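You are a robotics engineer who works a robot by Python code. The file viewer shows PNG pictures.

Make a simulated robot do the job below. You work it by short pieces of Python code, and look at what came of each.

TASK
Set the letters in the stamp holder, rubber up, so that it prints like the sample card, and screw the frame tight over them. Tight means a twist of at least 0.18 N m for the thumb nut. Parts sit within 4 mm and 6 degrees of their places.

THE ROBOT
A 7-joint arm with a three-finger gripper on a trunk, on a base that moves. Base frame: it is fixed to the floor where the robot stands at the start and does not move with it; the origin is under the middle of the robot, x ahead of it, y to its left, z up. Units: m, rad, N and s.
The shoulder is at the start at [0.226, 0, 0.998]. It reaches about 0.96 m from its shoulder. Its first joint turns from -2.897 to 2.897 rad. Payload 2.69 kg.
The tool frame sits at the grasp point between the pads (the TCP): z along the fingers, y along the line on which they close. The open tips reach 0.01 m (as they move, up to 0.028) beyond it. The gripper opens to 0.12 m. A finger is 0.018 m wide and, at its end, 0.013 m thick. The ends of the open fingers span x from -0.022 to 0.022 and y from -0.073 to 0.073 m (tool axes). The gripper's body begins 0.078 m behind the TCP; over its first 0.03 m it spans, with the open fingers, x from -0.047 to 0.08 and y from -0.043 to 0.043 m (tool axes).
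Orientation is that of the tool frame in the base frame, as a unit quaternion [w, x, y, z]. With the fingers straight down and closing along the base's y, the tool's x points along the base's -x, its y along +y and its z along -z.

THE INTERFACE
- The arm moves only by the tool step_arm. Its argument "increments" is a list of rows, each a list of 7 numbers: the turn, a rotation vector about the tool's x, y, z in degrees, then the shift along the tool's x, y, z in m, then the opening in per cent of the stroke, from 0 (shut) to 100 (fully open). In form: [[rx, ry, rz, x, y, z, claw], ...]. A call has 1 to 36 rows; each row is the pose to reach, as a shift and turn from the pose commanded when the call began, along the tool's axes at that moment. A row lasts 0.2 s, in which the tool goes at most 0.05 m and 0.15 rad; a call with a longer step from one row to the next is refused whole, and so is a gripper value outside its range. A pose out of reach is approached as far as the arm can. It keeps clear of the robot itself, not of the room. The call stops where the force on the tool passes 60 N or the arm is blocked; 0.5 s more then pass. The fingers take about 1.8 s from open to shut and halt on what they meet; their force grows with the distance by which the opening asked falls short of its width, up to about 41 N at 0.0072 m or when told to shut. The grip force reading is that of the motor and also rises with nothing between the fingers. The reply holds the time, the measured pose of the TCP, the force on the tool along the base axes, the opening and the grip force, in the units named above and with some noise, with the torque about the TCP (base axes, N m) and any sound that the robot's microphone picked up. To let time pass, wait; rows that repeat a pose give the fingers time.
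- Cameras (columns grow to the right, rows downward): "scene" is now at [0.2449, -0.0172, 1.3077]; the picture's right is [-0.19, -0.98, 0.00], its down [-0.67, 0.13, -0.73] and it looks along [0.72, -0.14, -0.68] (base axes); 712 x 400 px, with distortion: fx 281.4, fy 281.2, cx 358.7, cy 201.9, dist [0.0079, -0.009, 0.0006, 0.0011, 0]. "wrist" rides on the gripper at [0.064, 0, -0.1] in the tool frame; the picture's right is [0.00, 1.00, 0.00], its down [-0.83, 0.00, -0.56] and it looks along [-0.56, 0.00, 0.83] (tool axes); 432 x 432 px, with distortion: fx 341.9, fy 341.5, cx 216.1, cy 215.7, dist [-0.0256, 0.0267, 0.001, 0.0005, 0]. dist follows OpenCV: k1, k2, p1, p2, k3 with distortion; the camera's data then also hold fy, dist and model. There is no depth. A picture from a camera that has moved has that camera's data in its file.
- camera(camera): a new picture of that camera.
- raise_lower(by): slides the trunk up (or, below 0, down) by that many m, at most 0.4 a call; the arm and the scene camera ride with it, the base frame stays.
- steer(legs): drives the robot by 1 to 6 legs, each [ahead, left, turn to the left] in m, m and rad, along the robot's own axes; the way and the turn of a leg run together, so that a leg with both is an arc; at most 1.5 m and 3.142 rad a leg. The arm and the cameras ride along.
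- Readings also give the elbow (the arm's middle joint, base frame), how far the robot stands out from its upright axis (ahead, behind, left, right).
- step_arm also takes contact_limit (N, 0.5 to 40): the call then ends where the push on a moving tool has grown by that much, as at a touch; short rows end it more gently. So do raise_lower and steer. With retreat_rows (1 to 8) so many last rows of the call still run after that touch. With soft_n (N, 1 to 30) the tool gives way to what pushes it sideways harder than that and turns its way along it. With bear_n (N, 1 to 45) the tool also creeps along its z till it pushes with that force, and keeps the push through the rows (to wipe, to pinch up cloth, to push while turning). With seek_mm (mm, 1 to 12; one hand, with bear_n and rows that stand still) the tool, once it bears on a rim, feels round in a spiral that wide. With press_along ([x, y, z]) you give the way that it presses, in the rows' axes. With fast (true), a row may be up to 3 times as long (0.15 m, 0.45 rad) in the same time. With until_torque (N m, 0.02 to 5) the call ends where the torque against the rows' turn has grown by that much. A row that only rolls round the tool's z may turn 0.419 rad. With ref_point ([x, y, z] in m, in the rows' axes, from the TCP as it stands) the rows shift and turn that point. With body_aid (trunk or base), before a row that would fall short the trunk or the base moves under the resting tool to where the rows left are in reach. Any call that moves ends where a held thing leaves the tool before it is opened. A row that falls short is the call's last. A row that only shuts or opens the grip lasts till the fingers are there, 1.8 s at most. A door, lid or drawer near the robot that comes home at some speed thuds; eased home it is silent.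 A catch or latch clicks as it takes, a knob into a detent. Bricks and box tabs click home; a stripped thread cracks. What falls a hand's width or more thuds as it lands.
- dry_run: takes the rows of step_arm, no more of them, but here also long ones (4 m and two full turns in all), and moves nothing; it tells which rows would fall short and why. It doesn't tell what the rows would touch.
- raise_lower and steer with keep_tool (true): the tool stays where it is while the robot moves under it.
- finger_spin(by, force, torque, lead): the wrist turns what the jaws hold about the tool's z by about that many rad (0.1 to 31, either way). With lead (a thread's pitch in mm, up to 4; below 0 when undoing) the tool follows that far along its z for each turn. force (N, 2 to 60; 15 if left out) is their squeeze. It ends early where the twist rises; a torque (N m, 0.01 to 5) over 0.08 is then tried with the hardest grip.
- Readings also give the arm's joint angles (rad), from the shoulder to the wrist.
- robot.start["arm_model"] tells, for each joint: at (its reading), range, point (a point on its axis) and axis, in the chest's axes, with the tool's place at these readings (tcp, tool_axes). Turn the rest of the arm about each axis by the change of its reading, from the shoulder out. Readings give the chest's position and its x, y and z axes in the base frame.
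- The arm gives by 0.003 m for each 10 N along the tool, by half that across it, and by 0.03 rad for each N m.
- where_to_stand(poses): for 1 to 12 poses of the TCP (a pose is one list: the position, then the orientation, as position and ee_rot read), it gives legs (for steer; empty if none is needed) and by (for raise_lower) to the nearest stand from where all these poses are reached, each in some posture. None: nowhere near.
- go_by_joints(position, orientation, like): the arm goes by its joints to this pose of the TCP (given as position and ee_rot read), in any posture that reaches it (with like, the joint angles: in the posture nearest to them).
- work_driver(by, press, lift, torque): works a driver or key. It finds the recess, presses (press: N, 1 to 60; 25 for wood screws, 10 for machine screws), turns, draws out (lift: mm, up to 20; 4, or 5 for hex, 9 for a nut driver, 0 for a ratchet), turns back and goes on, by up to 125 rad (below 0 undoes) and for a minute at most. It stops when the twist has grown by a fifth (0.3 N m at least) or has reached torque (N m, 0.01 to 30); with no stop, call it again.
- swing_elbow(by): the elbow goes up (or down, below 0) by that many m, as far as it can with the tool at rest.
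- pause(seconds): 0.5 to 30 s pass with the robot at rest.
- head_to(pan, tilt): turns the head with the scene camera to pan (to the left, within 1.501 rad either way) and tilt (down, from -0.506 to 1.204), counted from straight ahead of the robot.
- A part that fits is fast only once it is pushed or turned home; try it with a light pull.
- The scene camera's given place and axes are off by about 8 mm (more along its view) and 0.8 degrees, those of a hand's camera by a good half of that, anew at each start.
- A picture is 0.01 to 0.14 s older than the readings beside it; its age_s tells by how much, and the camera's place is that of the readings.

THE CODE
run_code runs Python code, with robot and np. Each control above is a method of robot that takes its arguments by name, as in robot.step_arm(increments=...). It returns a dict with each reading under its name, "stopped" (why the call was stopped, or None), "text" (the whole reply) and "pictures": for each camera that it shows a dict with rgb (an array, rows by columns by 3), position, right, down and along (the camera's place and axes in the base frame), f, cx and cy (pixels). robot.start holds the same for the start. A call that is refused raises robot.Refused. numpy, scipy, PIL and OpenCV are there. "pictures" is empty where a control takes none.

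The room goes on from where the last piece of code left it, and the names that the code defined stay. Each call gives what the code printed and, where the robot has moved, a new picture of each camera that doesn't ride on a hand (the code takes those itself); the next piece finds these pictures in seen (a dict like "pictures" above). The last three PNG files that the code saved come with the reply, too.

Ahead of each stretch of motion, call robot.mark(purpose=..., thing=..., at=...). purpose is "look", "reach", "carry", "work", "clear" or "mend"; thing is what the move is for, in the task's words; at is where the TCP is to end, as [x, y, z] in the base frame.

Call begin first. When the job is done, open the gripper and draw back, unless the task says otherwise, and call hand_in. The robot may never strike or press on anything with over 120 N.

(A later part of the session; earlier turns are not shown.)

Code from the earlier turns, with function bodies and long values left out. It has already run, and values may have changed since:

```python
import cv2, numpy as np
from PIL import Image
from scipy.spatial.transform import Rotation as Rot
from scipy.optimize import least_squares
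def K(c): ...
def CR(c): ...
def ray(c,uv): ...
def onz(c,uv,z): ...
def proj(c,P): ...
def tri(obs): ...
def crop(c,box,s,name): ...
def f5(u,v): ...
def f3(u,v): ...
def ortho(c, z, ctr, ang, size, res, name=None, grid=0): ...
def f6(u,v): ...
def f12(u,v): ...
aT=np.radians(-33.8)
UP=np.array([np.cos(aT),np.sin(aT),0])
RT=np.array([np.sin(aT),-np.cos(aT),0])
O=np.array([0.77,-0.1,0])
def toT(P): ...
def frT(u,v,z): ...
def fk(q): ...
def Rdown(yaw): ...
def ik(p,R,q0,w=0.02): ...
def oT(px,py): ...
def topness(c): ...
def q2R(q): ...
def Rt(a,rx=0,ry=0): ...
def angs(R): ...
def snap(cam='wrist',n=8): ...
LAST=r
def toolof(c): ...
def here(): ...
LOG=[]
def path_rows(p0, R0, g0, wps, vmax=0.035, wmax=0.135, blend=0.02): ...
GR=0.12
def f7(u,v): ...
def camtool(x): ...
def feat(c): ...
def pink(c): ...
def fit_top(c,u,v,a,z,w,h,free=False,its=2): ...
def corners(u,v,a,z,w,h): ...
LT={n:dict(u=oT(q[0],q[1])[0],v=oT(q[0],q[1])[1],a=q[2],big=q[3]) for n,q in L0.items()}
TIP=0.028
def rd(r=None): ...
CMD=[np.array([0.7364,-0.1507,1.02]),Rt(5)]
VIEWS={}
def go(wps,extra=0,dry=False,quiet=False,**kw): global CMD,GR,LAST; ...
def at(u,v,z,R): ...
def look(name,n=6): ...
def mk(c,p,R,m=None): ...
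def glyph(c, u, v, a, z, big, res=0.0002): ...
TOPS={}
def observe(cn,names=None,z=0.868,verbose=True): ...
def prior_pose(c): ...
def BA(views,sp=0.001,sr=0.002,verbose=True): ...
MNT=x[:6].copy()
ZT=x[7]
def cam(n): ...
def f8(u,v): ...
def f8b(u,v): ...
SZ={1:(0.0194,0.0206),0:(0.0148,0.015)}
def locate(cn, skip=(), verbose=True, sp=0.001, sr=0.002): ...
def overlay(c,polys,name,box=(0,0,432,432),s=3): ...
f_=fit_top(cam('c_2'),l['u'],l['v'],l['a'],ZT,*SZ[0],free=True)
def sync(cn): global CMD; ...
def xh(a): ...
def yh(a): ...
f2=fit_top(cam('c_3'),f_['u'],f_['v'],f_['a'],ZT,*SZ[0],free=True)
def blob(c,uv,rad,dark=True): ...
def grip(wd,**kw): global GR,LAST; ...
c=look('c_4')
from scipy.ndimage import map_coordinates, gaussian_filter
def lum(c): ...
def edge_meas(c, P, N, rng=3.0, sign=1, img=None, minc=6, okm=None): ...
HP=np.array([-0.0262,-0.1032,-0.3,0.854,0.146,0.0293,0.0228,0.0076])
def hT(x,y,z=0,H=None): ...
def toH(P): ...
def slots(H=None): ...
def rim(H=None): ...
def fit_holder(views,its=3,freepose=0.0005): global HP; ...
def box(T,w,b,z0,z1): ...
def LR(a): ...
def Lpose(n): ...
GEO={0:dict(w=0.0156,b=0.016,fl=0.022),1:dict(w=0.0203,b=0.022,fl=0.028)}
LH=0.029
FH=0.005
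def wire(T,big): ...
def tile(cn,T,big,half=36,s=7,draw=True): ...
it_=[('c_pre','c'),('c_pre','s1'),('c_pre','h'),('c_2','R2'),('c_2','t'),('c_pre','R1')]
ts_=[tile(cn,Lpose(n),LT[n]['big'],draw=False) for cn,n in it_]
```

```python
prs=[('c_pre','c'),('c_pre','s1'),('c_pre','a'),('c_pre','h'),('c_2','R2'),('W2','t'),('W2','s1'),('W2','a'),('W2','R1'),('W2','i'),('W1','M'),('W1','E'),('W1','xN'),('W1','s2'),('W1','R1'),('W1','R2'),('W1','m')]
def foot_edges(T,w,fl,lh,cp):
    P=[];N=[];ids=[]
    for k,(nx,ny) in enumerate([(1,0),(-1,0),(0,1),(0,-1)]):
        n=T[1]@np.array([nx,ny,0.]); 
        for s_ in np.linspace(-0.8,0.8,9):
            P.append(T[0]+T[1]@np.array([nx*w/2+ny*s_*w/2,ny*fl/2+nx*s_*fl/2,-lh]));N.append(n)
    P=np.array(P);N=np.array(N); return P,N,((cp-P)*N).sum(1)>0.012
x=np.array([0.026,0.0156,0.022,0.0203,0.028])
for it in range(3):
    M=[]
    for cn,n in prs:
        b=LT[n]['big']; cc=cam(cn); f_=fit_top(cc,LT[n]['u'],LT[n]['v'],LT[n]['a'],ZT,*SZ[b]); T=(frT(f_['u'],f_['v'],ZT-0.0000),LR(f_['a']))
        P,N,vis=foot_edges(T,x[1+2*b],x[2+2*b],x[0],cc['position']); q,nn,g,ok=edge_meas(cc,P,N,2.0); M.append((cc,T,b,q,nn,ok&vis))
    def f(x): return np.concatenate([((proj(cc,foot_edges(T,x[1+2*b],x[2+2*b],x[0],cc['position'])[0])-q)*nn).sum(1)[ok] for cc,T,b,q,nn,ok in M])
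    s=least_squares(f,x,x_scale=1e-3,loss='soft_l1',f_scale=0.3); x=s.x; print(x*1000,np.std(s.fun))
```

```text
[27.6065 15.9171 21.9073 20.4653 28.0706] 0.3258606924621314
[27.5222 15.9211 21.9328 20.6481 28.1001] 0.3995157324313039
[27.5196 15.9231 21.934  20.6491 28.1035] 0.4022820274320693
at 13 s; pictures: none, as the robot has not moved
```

```python
LH=0.0275; FH=0.0065; GEO={0:dict(w=0.0159,b=0.016,fl=0.022),1:dict(w=0.0205,b=0.022,fl=0.028)}
def gch(c):
    if 'g' not in c:
        im=np.array(c['rgb'],np.float32); c['g']=((im[...,0]-im[...,1])/(im.sum(2)+1)).astype(np.float32)
    return c['g']
GZ=0.0006
def template(cn,T,big):
    w,h=SZ[big]; X,Y=np.meshgrid(np.arange(-w/2+0.0009,w/2-0.0008,0.0002),np.arange(-h/2+0.0009,h/2-0.0008,0.0002))
    Pl=np.c_[X.ravel(),Y.ravel(),np.full(X.size,GZ)]; gch(VIEWS[cn]); q=proj(cam(cn),Pl@T[1].T+T[0])
    return Pl,map_coordinates(gaussian_filter(gch(VIEWS[cn]),0.6),[q[:,1],q[:,0]],order=1),X.shape
def track(cc,tp,T,dofs=(0,1,5)):
    # T: pose guess in the frame of cc; moves in the letter's own axes
    Pl,val,_=tp
    x=np.zeros(6)
    def un(y):
        x=np.zeros(6); x[list(dofs)]=y[:len(dofs)]; return T[0]+T[1]@x[:3],T[1]@Rot.from_rotvec(x[3:]).as_matrix()
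    y=np.r_[np.zeros(len(dofs)),1,0]
    for sg_ in (2.0,0.6):
        G=gaussian_filter(gch(cc),sg_); v2=val if sg_<1 else gaussian_filter(val.reshape(tp[2]),3.5).ravel()
        def f(y):
            p,R=un(y); q=proj(cc,Pl@R.T+p); return (map_coordinates(G,[q[:,1],q[:,0]],order=1)-0.15)*y[-2]+y[-1]+0.15-v2
        s=least_squares(f,y,x_scale=[1e-3 if d<3 else 0.1 for d in dofs]+[1,0.1],diff_step=None,loss='soft_l1',f_scale=0.03); y=s.x
    return un(y),y,np.std(s.fun)
def rel(A,B): return A[1].T@(B[0]-A[0]),A[1].T@B[1]
def mul(A,B): return A[0]+A[1]@B[0],A[1]@B[1]
def inv(A): return -A[1].T@A[0],A[1].T
Tc=(frT(f2['u'],f2['v'],ZT),LR(f2['a'])); TPL={'c':template('c_3',Tc,0)}
gch(VIEWS['c_4']); T,y,e=track(cam('c_4'),TPL['c'],Tc); print(y*[1e3,1e3,57.3,1,1],e)
for cn in ('c_2','c_pre'):
    gch(VIEWS[cn]); T_,y,e=track(cam(cn),TPL['c'],Tc,(0,1,2,5)); print(cn,y*[1e3,1e3,1e3,57.3,1,1],e)
INH=rel(VIEWS['c_3']['pose'],T); print(INH[0]*1000,INH[1])
sync('c_3'); LT['c']['gone']=1
def Hletter(x,y,zfoot): return hT(x,y,zfoot+LH),LR(HP[2])
YC={k:np.mean(v) for k,v in slots().items()}
def toolfor(x,y,zfoot,ry=None):
    p,R=mul(Hletter(x,y,zfoot),inv(INH)); return p,R
pe,Re=toolfor(0.063,YC[0],0.004); print(toT(pe),angs(Re))
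robot.mark(purpose='carry',thing='small letter C',at=list(pe-[0,0,0.011]))
p0,R0=CMD
wp=[(p0+[0,0,0.022]-0.002*UP,R0,GR,0.02),(p0+[0,0,0.042]-0.012*UP,R0,GR,0.025),(pe+[0,0,0.024]+0.01*UP,Re,GR),(pe+[0,0,0.012],Re,GR,0.015),(pe,Re,GR,0.008)]
go(wp,dry=True)
r=go(wp,extra=1)
c=look('c_5'); c['pose']=prior_pose(c)
overlay(cam('c_5'),[hT([-HP[4]/2,HP[4]/2,HP[4]/2,-HP[4]/2],[y0,y0,y1,y1]) for y0,y1 in slots().values()]+wire(mul(c['pose'],INH),0),'a.png');
```

```text
[ 0.0344 -0.7455  0.0411  1.0753  0.0041] 0.011467937282475598
c_2 [ 0.0298 -0.3423 -0.2108 -0.5846  0.8722 -0.0019] 0.011787653111207832
c_pre [-0.6619 -0.2534 -1.4642 -0.2605  0.6646  0.0029] 0.009200483636523012
[ 1.39   -0.2403 16.8138] [[-0.9388 -0.0044  0.3444]
 [-0.0055  1.     -0.0022]
 [-0.3444 -0.0039 -0.9388]]
[ 0.044  -0.1213  0.9019] [ 0.02    0.1242 20.1448]
13 every row is in reach
t 16.1 stop None tip [  32.1 -122.7  875. ] ang [ 0.12  0.21 20.14] rd-cmd [-2.2 -1.3 -0.6] cam-cmd [-0.1 -0.5  0.9] F [0.6, -0.3, 0.5] w 0.0159 15.4 q [1.447, 1.682, -1.248, 2.243, -1.04, 1.491, -0.733] []
at 16 s; pictures: scene, a.png
```

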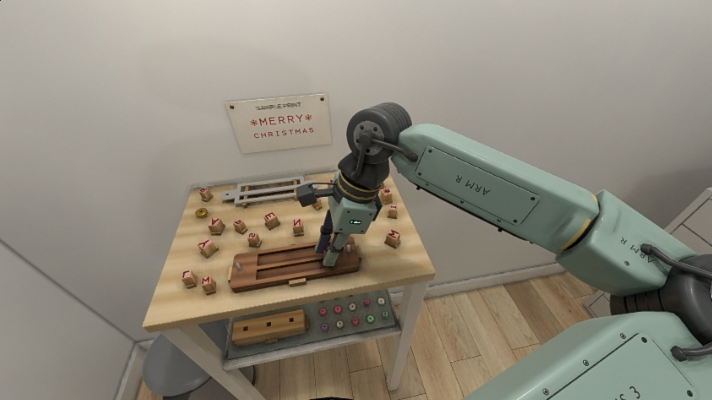

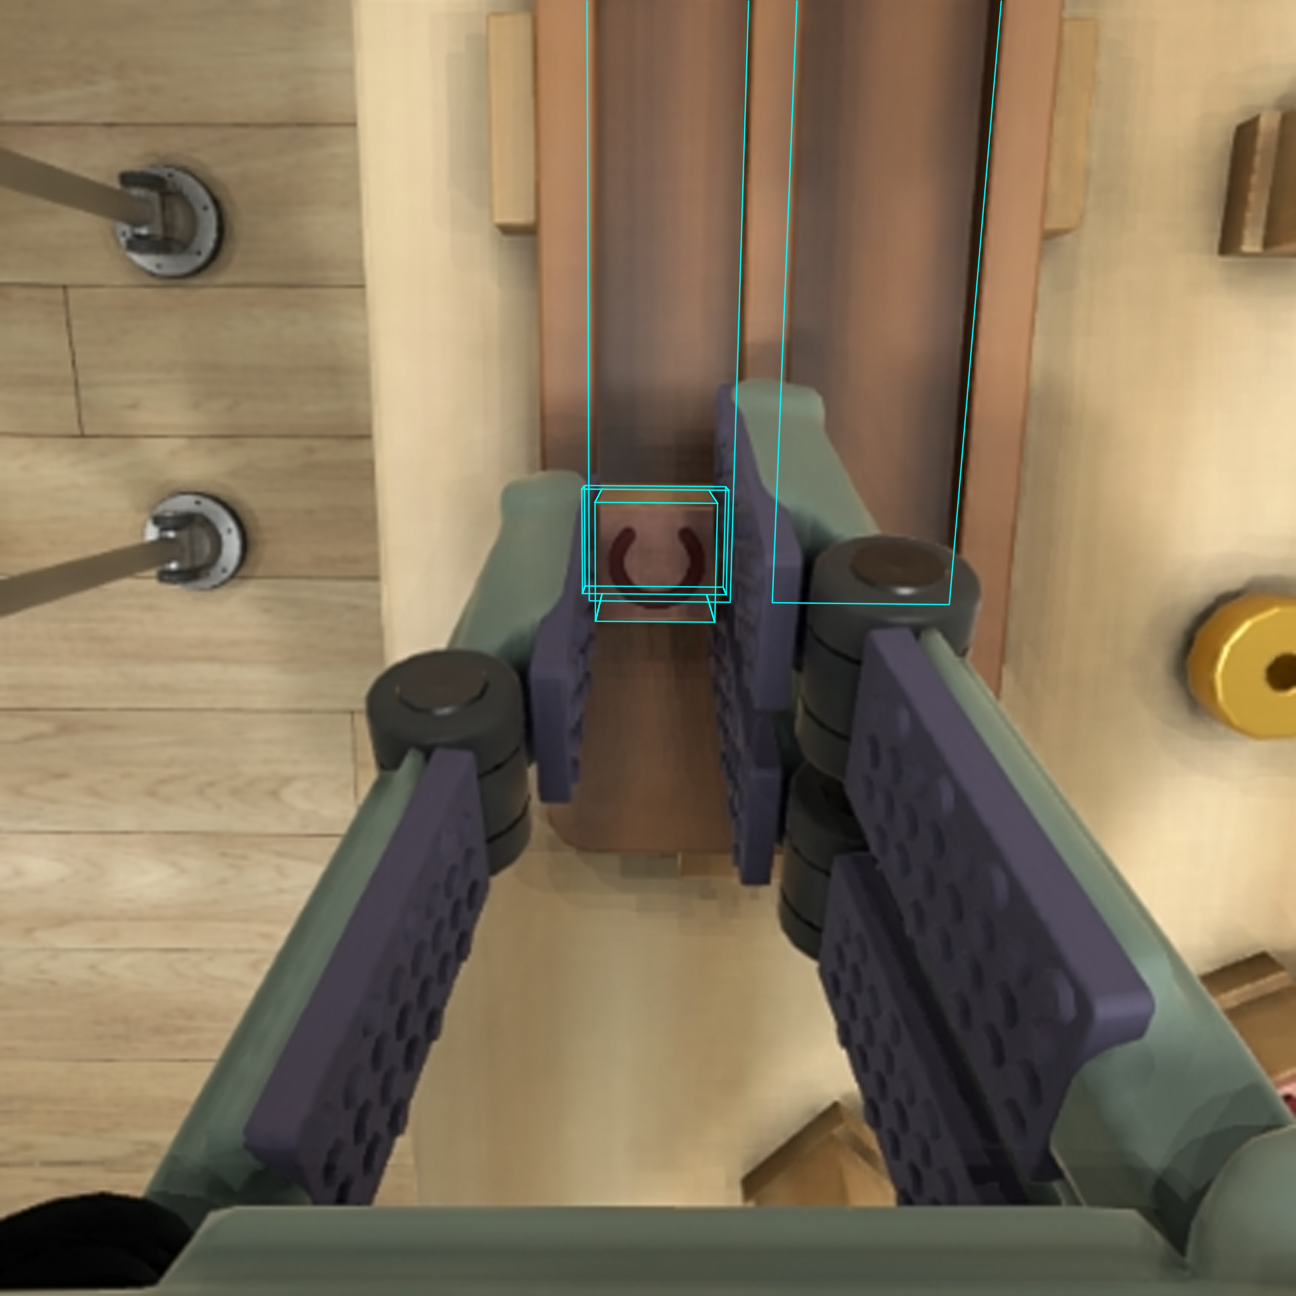

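```python
HO=np.array([0.1185,0.038])
def outer(HO):
    P=[];N=[]
    for s_ in np.linspace(-0.9,0.9,40): P+=[(s_*HO[0],HO[1]),(s_*HO[0],-HO[1])];N+=[(0,1),(0,-1)]
    for s_ in np.linspace(-0.7,0.7,22): P+=[(HO[0],s_*HO[1]),(-HO[0],s_*HO[1])];N+=[(1,0),(-1,0)]
    P=np.array(P);N=np.array(N); return hT(P[:,0],P[:,1]),hT(N[:,0],N[:,1])-hT(0,0),N
for cn in ('W0','W1','W2'):
    cc=cam(cn); P,N,N2=outer(HO); q,n,g,ok=edge_meas(cc,P,N,2.5); ok&=((cc['position']-P)*N).sum(1)<-0.01
    X=toH(onz(cc,q,HP[3]))
    print(cn,[(d,round(np.median((X[:,:2]*N2).sum(1)[ok&(N2==d).all(1)])*1000,2)) for d in [(0,1),(0,-1),(1,0),(-1,0)] if (ok&(N2==d).all(1)).sum()>3])
PLACED={}
def occl(cc,held=None,big=0):
    m=np.ones((432,432),np.uint8)
    Ts=[(T,LT[n]['big']) for n,T in PLACED.items()]+([(held,big)] if held is not None else [])
    for T,b in Ts:
        g=GEO[b]
        for bx in (box(T,g['w'],g['b'],-LH,0.001),box(T,g['w'],g['fl'],-LH,-LH+FH)):
            q=proj(cc,np.vstack(bx[:2])); cv2.fillConvexPoly(m,cv2.convexHull(q.astype(np.int32)),0)
    return cv2.erode(m,np.ones((3,3),np.uint8))>0
def locate_h(cn,inh=None,big=0,verbose=True,sp=0.0012,sr=0.002,start=None):
    c=VIEWS[cn]; pink(c); lum(c); gch(c); p0,R0=prior_pose(c)
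    def un(x): return p0+x[:3]@np.array([RT,UP,[0,0,1]]),Rot.from_rotvec(x[3:]@np.array([RT,UP,[0,0,1]])).as_matrix()@R0
    x=np.zeros(6)
    for it,rng in enumerate((5,2.5,1.5)):
        pose=un(x); cc=mk(c,*pose); okm=c['ok']&occl(cc,mul(pose,inh) if inh else None,big)
        P1,N1,_=rim(); P2,N2,_=outer(HO); P=np.vstack([P1,P2]);N=np.vstack([N1,N2])
        fr=((P-cc['position'])@cc['along']>0.05); fr&=np.r_[np.ones(len(P1),bool),((cc['position']-P2)*N2).sum(1)<-0.008]
        P,N=P[fr],N[fr]; q,n,g,ok=edge_meas(cc,P,N,rng,okm=okm,minc=5)
        P,q,n=P[ok],q[ok],n[ok]
        def f(x): return np.r_[x[:3]/sp,x[3:]/sr,((proj(mk(c,*un(x)),P)-q)*n).sum(1)/0.8]
        s=least_squares(f,x,x_scale=1e-3,loss='cauchy',f_scale=1.5 if it==0 else 0.8) ; x=s.x
    c['pose']=un(x); c['dbg']=(q,s.fun[6:]*0.8); cov=np.linalg.inv(s.jac.T@s.jac)
    if verbose: print(' loch',cn,'n',len(P),'d',(x*1000).round(1),'sd',(np.sqrt(np.diag(cov))*1000).round(2),'mad',np.median(np.abs(s.fun[6:]*0.8)).round(2),'true-cmd',((toT(c['pose'][0])-toT(c['cmd'][0]))*1000).round(1))
    return c['pose']
locate_h('c_5',INH,0)
def lrep(T):
    h=toH(T[0]); ft=toH(T[0]-T[1][:,2]*LH); e=np.degrees(Rot.from_matrix(LR(HP[2]).T@T[1]).as_rotvec())
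    return 'top %s foot %s rot %s'%((h*1000).round(2),(ft*1000).round(2),e.round(2))
Th,y,e=track(cam('c_5'),TPL['c'],mul(VIEWS['c_5']['pose'],INH)); print(y*[1e3,1e3,57.3,1,1],e); print(lrep(Th),YC)
o=overlay(cam('c_5'),[hT([-HP[4]/2,HP[4]/2,HP[4]/2,-HP[4]/2],[y0,y0,y1,y1]) for y0,y1 in slots().values()],None)
for q,e in zip(*VIEWS['c_5']['dbg']): cv2.circle(o,tuple(((q+.5)*3).astype(int)),3,(0,255,0) if abs(e)<0.4 else (255,0,0),-1)
Image.fromarray(o).save('a.png')
```

```text
W0 [((0, 1), np.float64(38.29)), ((1, 0), np.float64(118.77)), ((-1, 0), np.float64(118.35))]
W1 [((0, 1), np.float64(38.45)), ((1, 0), np.float64(118.42)), ((-1, 0), np.float64(118.78))]
W2 [((0, -1), np.float64(38.35)), ((1, 0), np.float64(118.57))]
 loch c_5 n 102 d [ 1.4 -0.7 -1.7 -0.4 -0.  -0.3] sd [0.32 0.15 0.33 2.19 1.96 1.54] mad 0.26 true-cmd [ 0.3 -1.6 -1.5]
[-0.0193  0.0732 -0.0928  0.803   0.0024] 0.015844428492465635
top [ 63.25 -19.57  30.  ] foot [ 63.25 -19.62   2.5 ] rot [-0.11 -0.01 -0.01] {1: np.float64(0.015007240682645629), 0: np.float64(-0.018011712292689823)}
at 16 s; pictures: a.png
```

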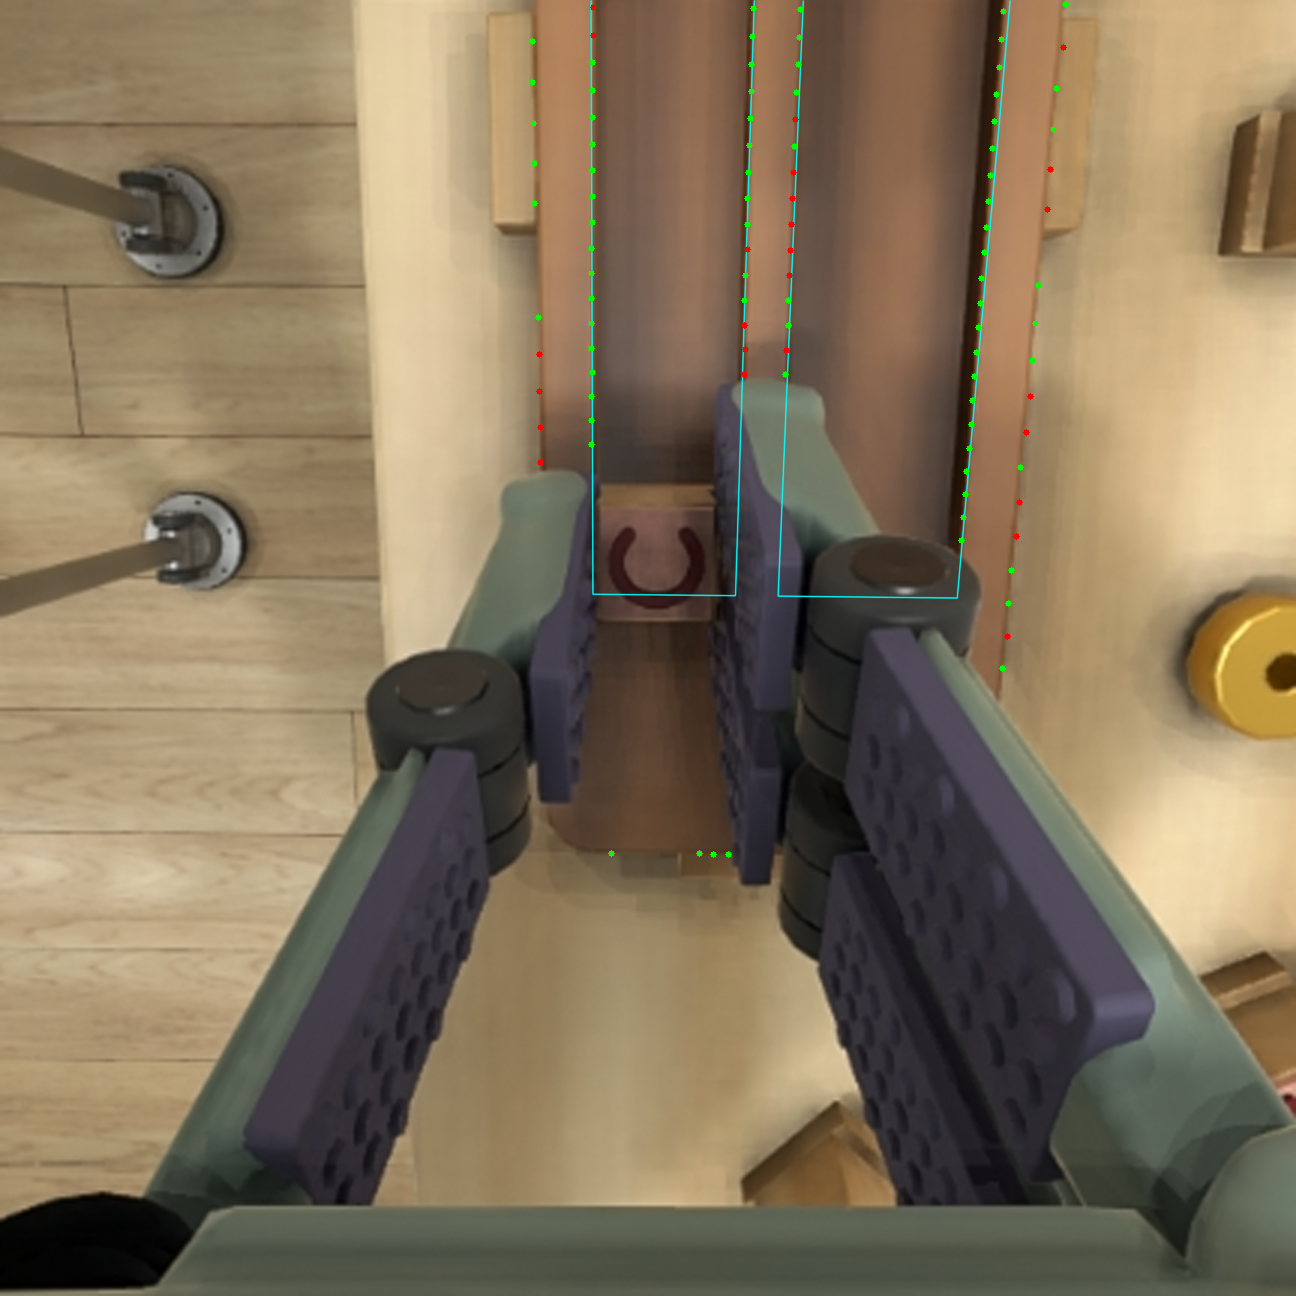

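```python
HO=np.array([0.1186,0.03835])
def held(cn,n,inh=None):
    global INH
    big=LT[n]['big']; locate_h(cn,INH,big)
    Th,y,e=track(cam(cn),TPL[n],mul(VIEWS[cn]['pose'],INH)); INH=rel(VIEWS[cn]['pose'],Th)
    print(' held',lrep(Th),'slip',(y[:3]*[1e3,1e3,57.3]).round(2),'e',round(e,3)); return Th
Th=held('c_5','c'); sync('c_5')
def shift(dx,dy,dz): return CMD[0]+hT(dx,dy,dz)-hT(0,0,0)
ft=toH(Th[0]-Th[1][:,2]*LH)
r=go([(shift(0,YC[0]-ft[1],0.0012-ft[2]),CMD[1],GR)],extra=1)
look('c_6'); Th=held('c_6','c')
```

```text
loch c_5 n 102 d [ 1.2 -0.7 -1.1 -0.4 -0.1  0.2] sd [0.33 0.15 0.33 2.13 1.97 1.52] mad 0.21 true-cmd [ 0.1 -1.6 -0.9]
 held top [ 63.06 -19.61  30.59] foot [ 63.07 -19.66   3.09] rot [-0.1  -0.01  0.01] slip [-0.02  0.07 -0.09] e 0.016
t 16.6 stop None tip [  34.5 -121.4  873.6] ang [ 0.12  0.16 20.16] rd-cmd [ 0.1 -0.1  0.8] cam-cmd [-1.3  2.3  3.2] F [-0.2, 0.0, -0.3] w 0.0159 15.8 q [1.442, 1.681, -1.251, 2.238, -1.044, 1.491, -0.737] []
 loch c_6 n 104 d [ 0.7 -0.7 -0.8 -0.5  0.  -0.4] sd [0.33 0.16 0.32 2.27 1.95 1.58] mad 0.22 true-cmd [0.1 0.4 1.2]
 held top [ 63.18 -17.52  29.9 ] foot [ 63.17 -17.55   2.4 ] rot [-0.06  0.02 -0.01] slip [0.   0.   0.01] e 0.015
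at 17 s; pictures: scene
```

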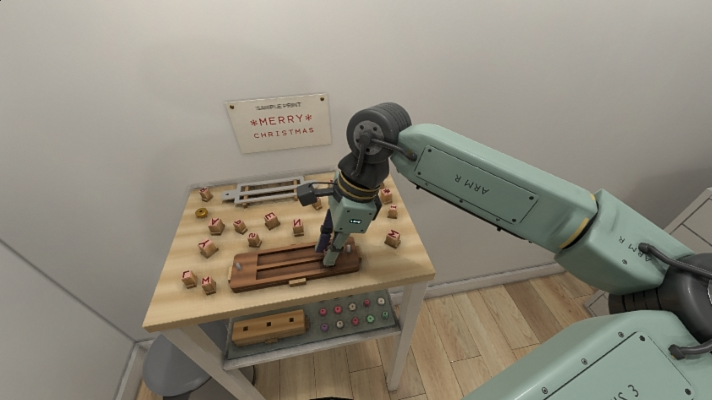

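```python
sync('c_6'); ft=toH(Th[0]-Th[1][:,2]*LH)
r=go([(shift(0,YC[0]-ft[1],-0.0005),CMD[1],GR,0.002),(shift(0,YC[0]-ft[1],-0.0085-ft[2]),CMD[1],GR,0.003)],contact_limit=4); print(r['text'][:300])
look('c_7'); Th=held('c_7','c')
crop(VIEWS['c_7'],(130,90,310,290),5,'a.png')
```

```text
t 18.2 stop stopped in row 5: the force on the tool changed by as much as was asked; the commanded pose now lies on the row's line, as far along as the tool got tip [  35.2 -121.2  864.5] ang [ 0.12  0.09 20.08] rd-cmd [0.6 0.1 1.4] cam-cmd [-0.5  0.8  3.5] F [-0.5, 0.2, 0.7] w 0.0159 16.0 q [1.447, 1.67, -1.272, 2.248, -1.065, 1.48, -0.74] []
t: 18.2
position: [0.6444, -0.0698, 0.8908]
ee_rot: [-0.083, 0.868, 0.464, 0.153]
force: [-0.5, 0.2, 0.7]
wrist_torque: [-0.01, 0.01, 0.0]
gripper_width: 0.0159
gripper_force: 16.0
joint angles: [1.447, 1.67, -1.272, 2.248, -1.065, 1.48, -0.74]
elbow: [0.2481, -0.1872, 1.0447]
joints allow a turn ab
 loch c_7 n 100 d [ 0.7 -0.5 -0.5 -0.5 -0.  -1.3] sd [0.31 0.15 0.28 2.25 1.96 1.97] mad 0.19 true-cmd [ 0.2 -0.1  0.6]
 held top [ 63.97 -17.95  21.  ] foot [ 64.   -17.95  -6.5 ] rot [ 0.01 -0.07  0.42] slip [-0.01  0.02  0.48] e 0.014
at 18 s; pictures: scene, a.png
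```

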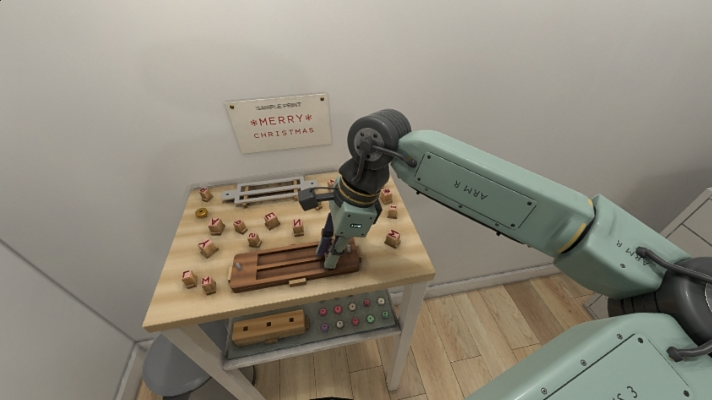

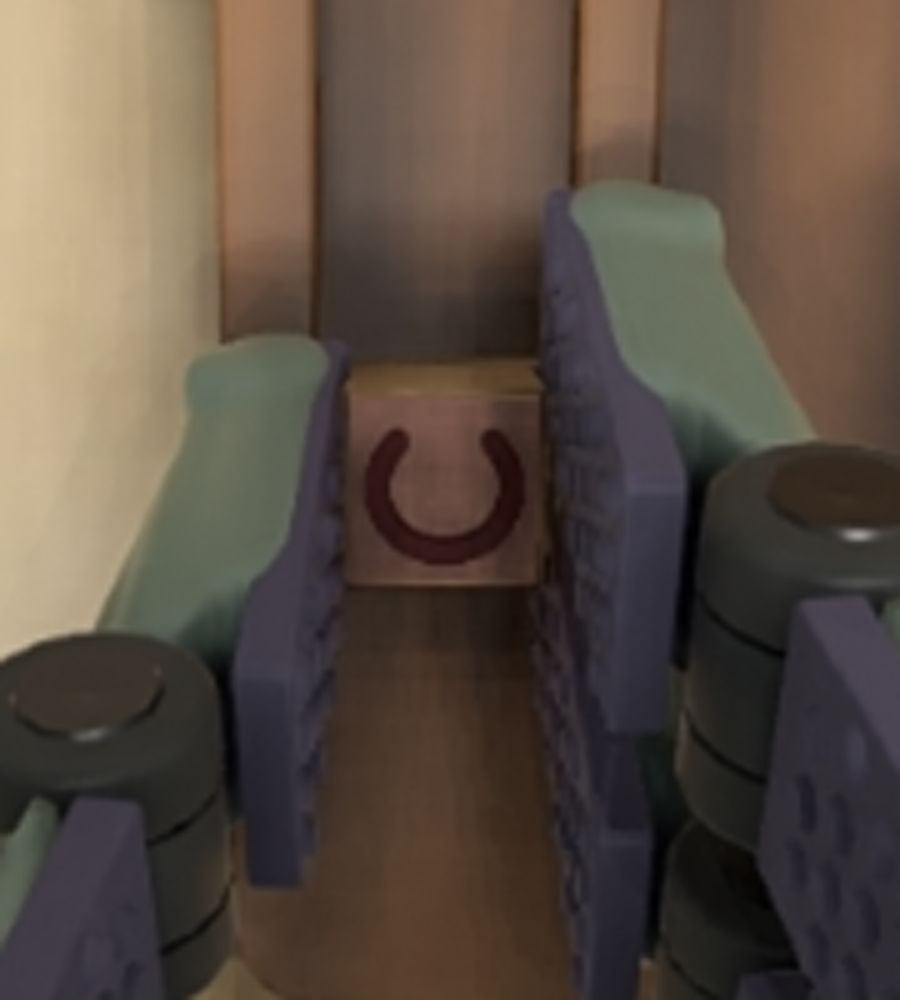

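```python
def clearance(n,a,op):
    l=LT[n]; c0=np.array([l['u'],l['v']]); pts=[]
    for x0,x1,y0,y1 in [(-.009,.009,-op/2-.014,-op/2),(-.022,.022,op/2,op/2+.014)]:
        X,Y=np.meshgrid(np.linspace(x0,x1,23),np.linspace(y0,y1,8)); pts.append(c0+X.reshape(-1,1)*xh(a)+Y.reshape(-1,1)*yh(a))
    pts=np.vstack(pts); best=(9,None)
    for m,k in LT.items():
        if m==n or k.get('gone'): continue
        d=pts-[k['u'],k['v']]; g=GEO[k['big']]
        dd=np.hypot(np.clip(np.abs(d@xh(k['a']))-g['w']/2,0,None),np.clip(np.abs(d@yh(k['a']))-g['b']/2,0,None)).min()
        best=min(best,(dd,m))
    return round(best[0]*1000,1),best[1]
OP={0:0.025,1:0.031}
for n,l in LT.items():
    if not l.get('gone') and n[0]!='x': print(n,round(l['a']),clearance(n,l['a'],OP[l['big']]),clearance(n,l['a']+180,OP[l['big']]))
def go(wps,extra=0,dry=False,quiet=False,first=None,**kw):
    global GR,LAST,CMD
    p0,R0=CMD
    pk={k:kw.pop(k) for k in('vmax','wmax') if k in kw}
    rows=path_rows(p0,R0,GR if first is None else first,wps,**pk); rows+= [rows[-1]]*extra
    if first is not None: rows=[[0,0,0,0,0,0,float(first/1.2*1000)]]+rows
    if dry:
        t=robot.dry_run(increments=rows)['text']
        if 'every row is in reach' not in t or len(rows)>36: print(len(rows),t); return False
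        return True
    r=robot.step_arm(increments=rows,**kw); LAST=r; GR=wps[-1][2]
    pr,Rr=rd(r); p,R=here(); LOG.append((r['position'],r['ee_rot'],p,R,r['joint angles'],wps[-1][0],wps[-1][1]))
    CMD=[np.array(wps[-1][0]),wps[-1][1]] if not r['stopped'] else [(pr+p)/2,wps[-1][1]]
    if not quiet: print('t',r['t'],'rows',len(rows),'STOP '+r['stopped'][:70] if r['stopped'] else '','tip',(toT(pr+TIP*R[:,2])*1000).round(1),'ang',angs(R).round(1),'F',r['force'],'w',r['gripper_width'],r['gripper_force'],'q',np.round(r['joint angles'],2),[l for l in r['text'].split('\n') if 'sound' in l or 'heard' in l] or '')
    return r
def acur(): return ACUR
ACUR=0.0
def turnpath(pA,pB,a0,a1,ry0,ry1,g0,g1,n=None):
    n=n or max(2,int(abs(a1-a0)/45)+2)
    return [(pA+(pB-pA)*s,Rt(a0+(a1-a0)*s,0,ry0+(ry1-ry0)*s),g0+(g1-g0)*s) for s in np.linspace(0,1,n+1)[1:]]
def to_letter(n,a,name,ry=0,hover=0.013,first=None,dv=0,up=0.016):
    global ACUR
    l=LT[n]; R=Rt(a,0,ry); op=OP[l['big']]; p0,R0=CMD; g0=GR if first is None else first
    ry0=angs(R0)[2]; hv=hover+0.022*abs(np.sin(np.radians(ry)))
    pe=at(l['u'],l['v']+dv,ZT+hv,R); pA=p0+[0,0,up]
    pB=pe+[0,0,0.012]; pB[2]=max(pB[2],pe[2]+0.012)
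    tp=turnpath(pA+[0,0,0.006],pB,ACUR,a,ry0,ry,g0,op)
    wp=[(pA,R0,g0,0.016)]+tp+[(pe,R,op,0.012)]
    assert go(wp,dry=True,first=first,extra=1)
    if first is not None:
        robot.mark(purpose='clear',thing=LASTNAME,at=list(pA))
        go(wp[:1],first=first,quiet=True) if False else None
    robot.mark(purpose='reach',thing=name,at=list(at(l['u'],l['v'],ZT-0.0055,R)))
    r=go(wp,first=first,extra=1); ACUR=a
    cn=n+'_pre'; look(cn); locate(cn)
    f_=fit_top(cam(cn),l['u'],l['v'],l['a'],ZT,*SZ[l['big']],free=True,its=3)
    print(' letter',n,None if f_ is None else 'd %.1f %.1f a %.1f wh %.2f %.2f rms %.2f vis %.2f'%((f_['u']-l['u'])*1e3,(f_['v']-l['v'])*1e3,f_['a'],f_['w'],f_['h'],f_['rms'],f_['vis']))
    overlay(cam(cn),[corners(f_['u'],f_['v'],f_['a'],ZT,*SZ[l['big']])] if f_ else [],'a.png',s=2)
    return f_
sync('c_7'); PLACED['c']=Hletter(0.064,YC[0],-0.007); LASTNAME='small letter C'
robot.mark(purpose='clear',thing='small letter C',at=list(CMD[0]+[0,0,0.016]))
grip(0.022)
f_=to_letter('h',71.2,'small letter H',up=0.02)
```

```text
M 45 (np.float64(38.8), 'i') (np.float64(48.1), 'R1')
E 118 (np.float64(14.3), 's2') (np.float64(18.4), 'xN')
R1 -66 (np.float64(11.3), 'i') (np.float64(20.7), 'i')
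R2 145 (np.float64(10.8), 's1') (np.float64(12.0), 'h')
Y 134 (np.float64(17.3), 'xA') (np.float64(9.9), 'xA')
F1 -13 (np.float64(8.9), 'h') (np.float64(8.9), 'h')
F2 10 (np.float64(11.0), 'h') (np.float64(11.1), 'h')
h 71 (np.float64(10.5), 'R2') (np.float64(12.1), 'F2')
r 145 (np.float64(75.9), 'xA') (np.float64(87.5), 'xA')
i 68 (np.float64(13.8), 'F2') (np.float64(15.0), 'R1')
s1 107 (np.float64(10.2), 'a') (np.float64(8.9), 'a')
t -153 (np.float64(23.4), 's1') (np.float64(29.4), 's1')
m 8 (np.float64(3.9), 'xL') (np.float64(16.8), 'xL')
a 20 (np.float64(3.1), 's1') (np.float64(3.0), 's1')
s2 68 (np.float64(13.7), 'xP') (np.float64(18.8), 'xP')
grip t 18.8 None w 0.0214 f 0.2 F [0.0, 1.2, 1.0] [0.6443, -0.0698, 0.8911]
t 21.8 rows 14  tip [191.3  95.5 878.2] ang [71.3  0.5 -0.2] F [-1.0, 0.0, -0.3] w 0.0247 0.0 q [ 1.01  1.79 -1.45  1.38 -1.38  1.73 -2.43] 
 loc h_pre ['R2', 'F2', 'h'] d [-0.2 -0.  -0.2 -0.3 -0.3 -1.5] res [-0.6  0.3  0.4 -1.3  0.2  0.7] true-cmd [-1.4  0.7  0.2]
 letter h d -0.0 -0.4 a 71.9 wh 15.28 15.08 rms 0.08 vis 1.00
at 22 s; pictures: scene, a.png
```

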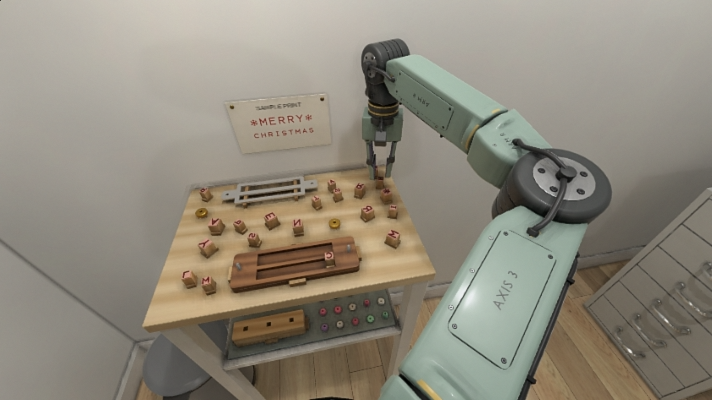

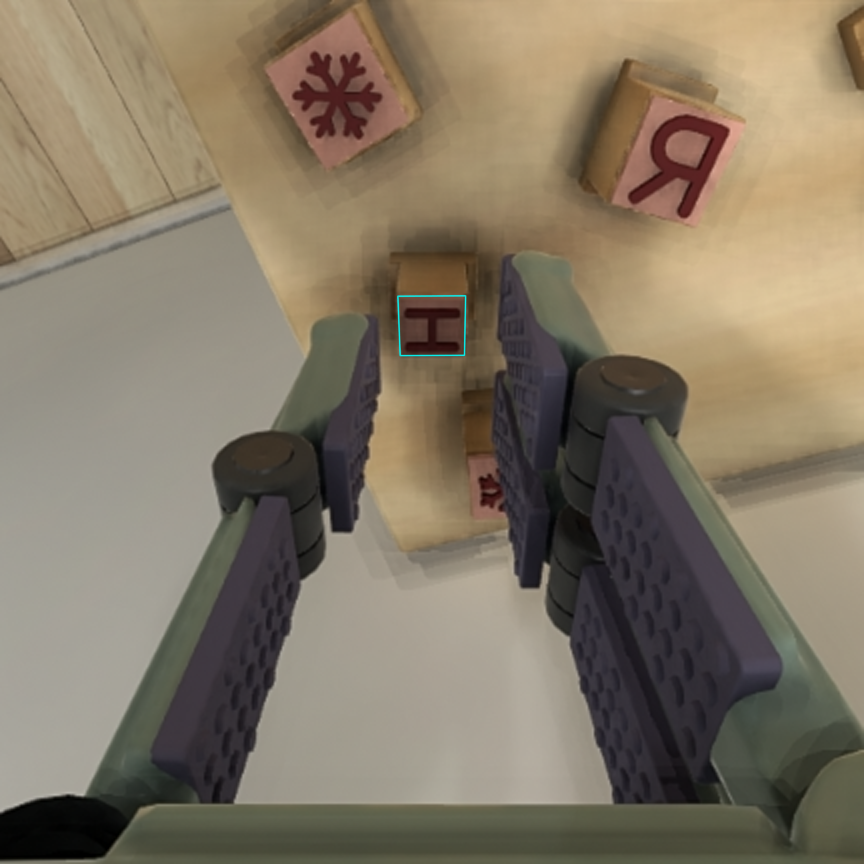

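```python
BAV=['W0','W1','W2','c_pre','c_2']
def rebundle(add,verbose=False):
    global MNT,ZT
    if add not in BAV: BAV.append(add)
    vs=BAV if len(BAV)<=12 else BAV[:4]+BAV[-8:]
    x,ps,Lm=BA(vs,sp=0.0008,sr=0.002,verbose=verbose)
    return x,ps,Lm
x,ps,Lm=rebundle('h_pre',True)
print({n:((Lm[n]-[LT[n]['u'],LT[n]['v']])*1000).round(1).tolist() for n in Lm})
for n in ('F2','R2','h'): print(n,TOPS['h_pre',n]['a'])
```

```text
cost 12.465856317811088 mnt [ 2.7163 -0.0775 -1.4149 -0.7777 -0.6771  0.0052] tip 0.028163930523222618 z 0.8652052406324363
   W0 [ 0.   0.1 -0.2 -0.4  0.1  0.4]
   W1 [ 0.4  0.1  0.4 -0.1 -0.5 -0.6]
   W2 [-1.  -0.3 -0.1  0.7 -0.2  0.3]
   c_pre [ 0.5 -0.4  0.4 -0.6  0.4 -0.2]
   c_2 [ 0.   0.2 -0.3 -0.  -0.2 -0.4]
   h_pre [-0.1  0.2 -0.2 -0.2 -0.   0.4]
{'E': [0.2, -0.2], 'F1': [-0.0, -0.3], 'F2': [0.4, 0.6], 'M': [-0.1, -0.1], 'R1': [-0.0, -0.2], 'R2': [-0.0, -0.1], 'Y': [0.3, -0.2], 'a': [0.0, -0.3], 'c': [0.0, -0.3], 'c0': [-0.0, -0.3], 'h': [-0.0, -0.3], 'i': [-0.1, -0.2], 'm': [0.3, -0.1], 'r': [0.4, -0.3], 's1': [0.0, -0.3], 's2': [0.2, -0.2], 't': [0.1, -0.2], 'xA': [0.3, -0.2], 'xL': [0.3, -0.1], 'xN': [0.1, -0.2], 'xP': [0.3, -0.2]}
F2 10.196354814025886
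R2 146.2092848330187
h 72.20769857558504
at 22 s; pictures: none, as the robot has not moved
```

```python
LT['F2'].update(u=0.1944,v=0.0438,a=10.2)
def grasp(n,f_,g=0.0055,ry=0,flip=False,xoff=0.0,squeeze=0.0035):
    global INH,ACUR
    l=LT[n]; big=l['big']; sync(n+'_pre')
    a=ACUR+((f_['a']+(180 if flip else 0)-ACUR+180)%360-180); assert abs(a-ACUR)<12,(a,ACUR)
    R=Rt(a,0,ry); uv=np.array([f_['u'],f_['v']])+(xoff+(g/2-0.0005)*np.tan(np.radians(ry)))*xh(a)
    pg=at(uv[0],uv[1],ZT-g,R); pm=pg.copy(); pm[2]=(CMD[0][2]+pg[2])/2+0.002
    r=go([(pm,R,GR,0.008),(pg,R,GR,0.006)],extra=1,contact_limit=8); ACUR=a
    assert not r['stopped']
    l.update(u=f_['u'],v=f_['v'],a=f_['a'])
    cn=n+'_at'; look(cn); locate(cn)
    f2=fit_top(cam(cn),l['u'],l['v'],l['a'],ZT,*SZ[big],free=True); f1=fit_top(cam(cn),l['u'],l['v'],l['a'],ZT,*SZ[big])
    T=(frT(f1['u'],f1['v'],ZT),LR(f1['a']+(180 if flip else 0))); I=rel(VIEWS[cn]['pose'],T)
    print(' at: in tool',(I[0]*1000).round(2),'depth',round((ZT-(VIEWS[cn]['pose'][0]+TIP*R[:,2])[2])*1000,2),'yaw',round(np.degrees(np.arctan2(I[1][0,1],I[1][1,1])),2),'wh %.2f %.2f'%(f2['w'],f2['h']))
    TPL[n]=template(cn,T,big); INH=I; sync(cn)
    return T
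def close(n,squeeze=0.0035):
    global INH
    big=LT[n]['big']; grip(GEO[big]['b']-squeeze)
    cn=n+'_sh'; c=look(cn); gch(c); c['pose']=VIEWS[n+'_at']['pose']
    T,y,e=track(cam(cn),TPL[n],mul(c['pose'],INH)); INH=rel(c['pose'],T); print(' shut slip',(y[:3]*[1e3,1e3,57.3]).round(2),'e',round(e,3),'in tool',(INH[0]*1000).round(2))
    LT[n]['gone']=1
T=grasp('h',f_)
close('h')
Image.fromarray(np.hstack([overlay(cam('h_at'),wire(T,0),None,(150,110,290,250),5),overlay(cam('h_sh'),[],None,(150,110,290,250),5)])).save('a.png')
```

```text
t 23.1 rows 5  tip [192.1  93.7 860. ] ang [71.8 -0.4  0. ] F [-0.3, 0.2, -0.5] w 0.0247 0.0 q [ 1.03  1.76 -1.46  1.4  -1.4   1.7  -2.44] 
 loc h_at ['R2', 'F2', 'h'] d [ 1.1  0.3 -0.9 -0.2  0.1  0.2] res [-0.  -0.1  0.1  0.2 -0.1 -0.2] true-cmd [-0.6 -0.2 -0. ]
 at: in tool [-0.47 -0.62 22.46] depth 5.53 yaw 0.18 wh 15.59 15.19
grip t 24.0 None w 0.016 f 16.0 F [0.5, 0.5, -0.2] [0.7409, -0.3119, 0.888]
 shut slip [ 0.01  0.58 -0.34] e 0.027 in tool [-0.48 -0.04 22.47]
at 24 s; pictures: scene, a.png
```

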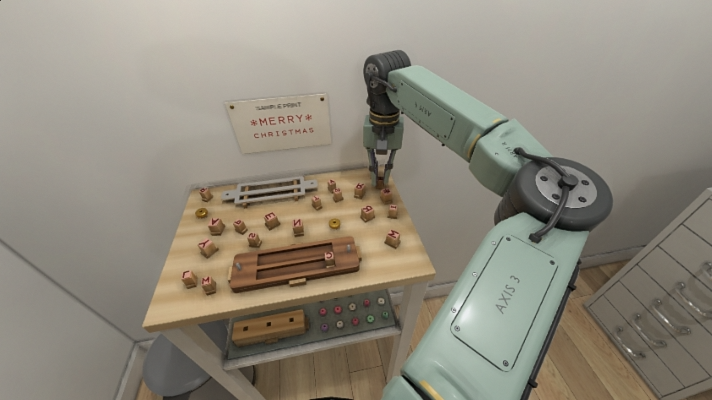

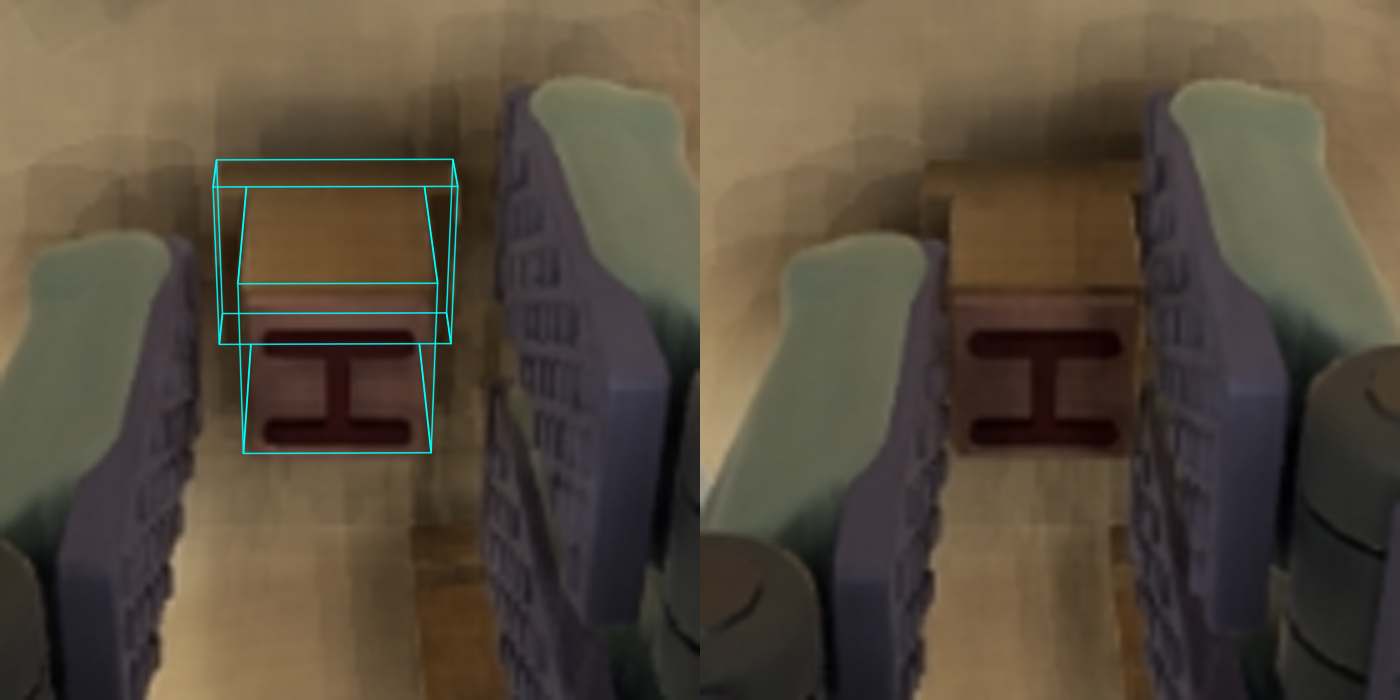

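```python
def carry(n,x,name,zf=0.003,dv=0.0,final_x=None):
    global ACUR
    big=LT[n]['big']; p0,R0=CMD; ry0=angs(R0)[2]
    pe,Re=toolfor(x,YC[big],zf); ae=angs(Re)
    Re=Rt(ae[0],0,ae[2]); pe=Hletter(x,YC[big],zf)[0]-Re@INH[0]
    zc=0.883-(ZT-LH)   # lift that takes the foot over studs and set letters
    pA=p0+[0,0,0.031]+dv*UP; pB=pe.copy(); pB[2]=p0[2]+zc
    pA2=pA+(pB-pA)*0.08; pA2[2]=p0[2]+zc-0.004
    a1=ae[0]
    tp=turnpath(pA2,pB,ACUR,a1,ry0,ae[2],GR,GR)
    wp=[(pA,R0,GR,0.02),(pA2,R0,GR,0.02)]+tp+[(pe+[0,0,0.008],Re,GR,0.014),(pe,Re,GR,0.007)]
    assert go(wp,dry=True,extra=1)
    robot.mark(purpose='carry',thing=name,at=list(pe-[0,0,zf+0.002]+((final_x-x)*RT if final_x is not None else 0)))
    r=go(wp,extra=1); ACUR=a1
    cn=n+'_over'; look(cn); return held(cn,n)
def show(cn,n,T,name='a.png'):
    sl=[hT([-HP[4]/2,HP[4]/2,HP[4]/2,-HP[4]/2],[y0,y0,y1,y1]) for y0,y1 in slots().values()]
    Image.fromarray(np.hstack([overlay(cam(cn),wire(T,LT[n]['big'])+sl,None,(145,85,295,265),5),overlay(cam(cn),[],None,(145,85,295,265),5)])).save(name)
XS=[0.073-0.0002-0.0159/2-i*0.01605 for i in range(9)]; print(np.array(XS)*1000)
Th=carry('h',0.064-0.016-0.0035,'small letter H',final_x=XS[1]); show('h_over','h',Th)
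```

```text
[ 64.85  48.8   32.75  16.7    0.65 -15.4  -31.45 -47.5  -63.55]
t 27.5 rows 17  tip [  17.6 -122.5  881.1] ang [ 0.1 -0.1 -0.1] F [0.1, 0.3, 0.2] w 0.016 15.2 q [ 1.24  1.91 -1.26  2.27 -1.12  1.57 -0.5 ] 
 loch h_over n 101 d [ 1.  -0.3 -0.8 -0.5 -0.2 -0.3] sd [0.46 0.16 0.29 2.26 2.02 1.62] mad 0.19 true-cmd [ 0.7 -0.5  0.9]
 held top [ 45.18 -18.65  31.4 ] foot [ 45.24 -18.8    3.9 ] rot [-0.33 -0.12  0.29] slip [-0.05 -0.1   0.13] e 0.031
at 28 s; pictures: scene, a.png
```

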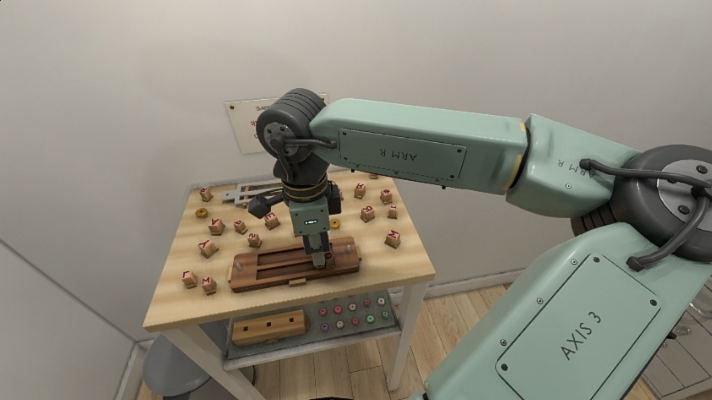

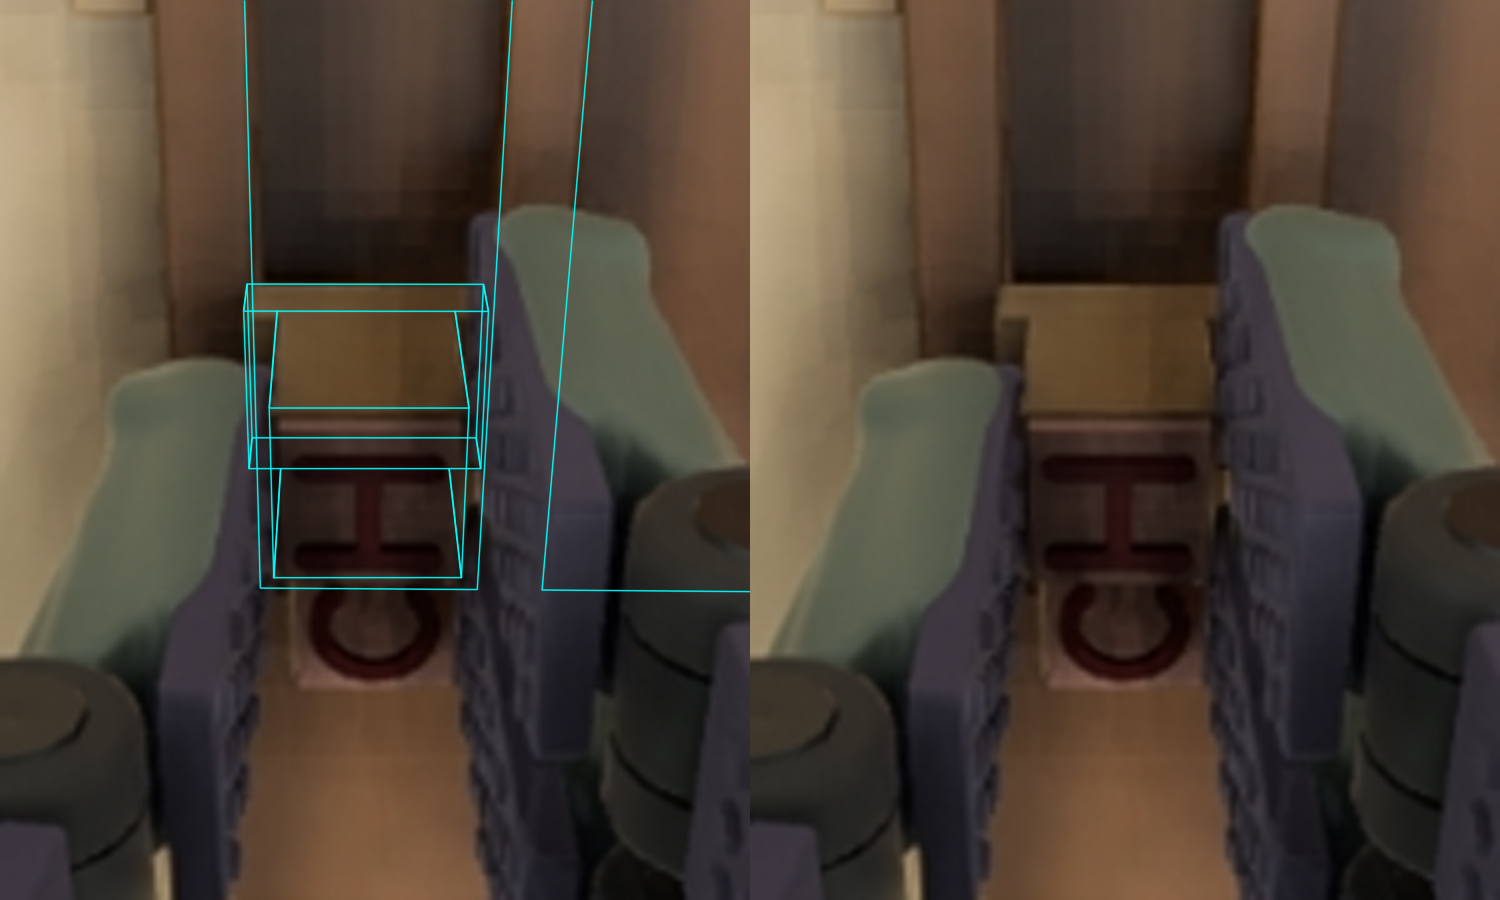

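```python
def insert(n,cn,Th,xfin,e=0.0023,lim=3.5,tag='_in',xin=None):
    big=LT[n]['big']; sync(cn); ft=toH(Th[0]-Th[1][:,2]*LH); dy=YC[big]-ft[1]; dx0=0 if xin is None else xin-ft[0]
    wp=[(shift(dx0,dy,min(0,0.0015-ft[2])),CMD[1],GR,0.002),(shift(dx0,dy,-e-ft[2]),CMD[1],GR,0.002)]
    if xfin is not None: wp.append((shift(xfin-ft[0],dy,-e-ft[2]),CMD[1],GR,0.002))
    r=go(wp,contact_limit=lim,extra=1)
    look(n+tag); return held(n+tag,n)
Th=insert('h','h_over',Th,XS[1]); show('h_in','h',Th)
```

```text
t 29.1 rows 7  tip [  22.9 -121.3  876.1] ang [ 0.1 -0.1 -0.1] F [0.1, -0.2, 0.4] w 0.016 15.6 q [ 1.25  1.9  -1.28  2.28 -1.13  1.57 -0.51] 
 loch h_in n 100 d [ 0.5 -0.9 -1.4 -0.5 -0.2 -0.6] sd [0.42 0.15 0.27 2.25 1.99 1.7 ] mad 0.19 true-cmd [ 0.8 -0.2 -0. ]
 held top [ 49.52 -18.    25.19] foot [ 49.59 -18.15  -2.31] rot [-0.31 -0.16  0.4 ] slip [-0.    0.02  0.05] e 0.033
at 29 s; pictures: scene, a.png
```

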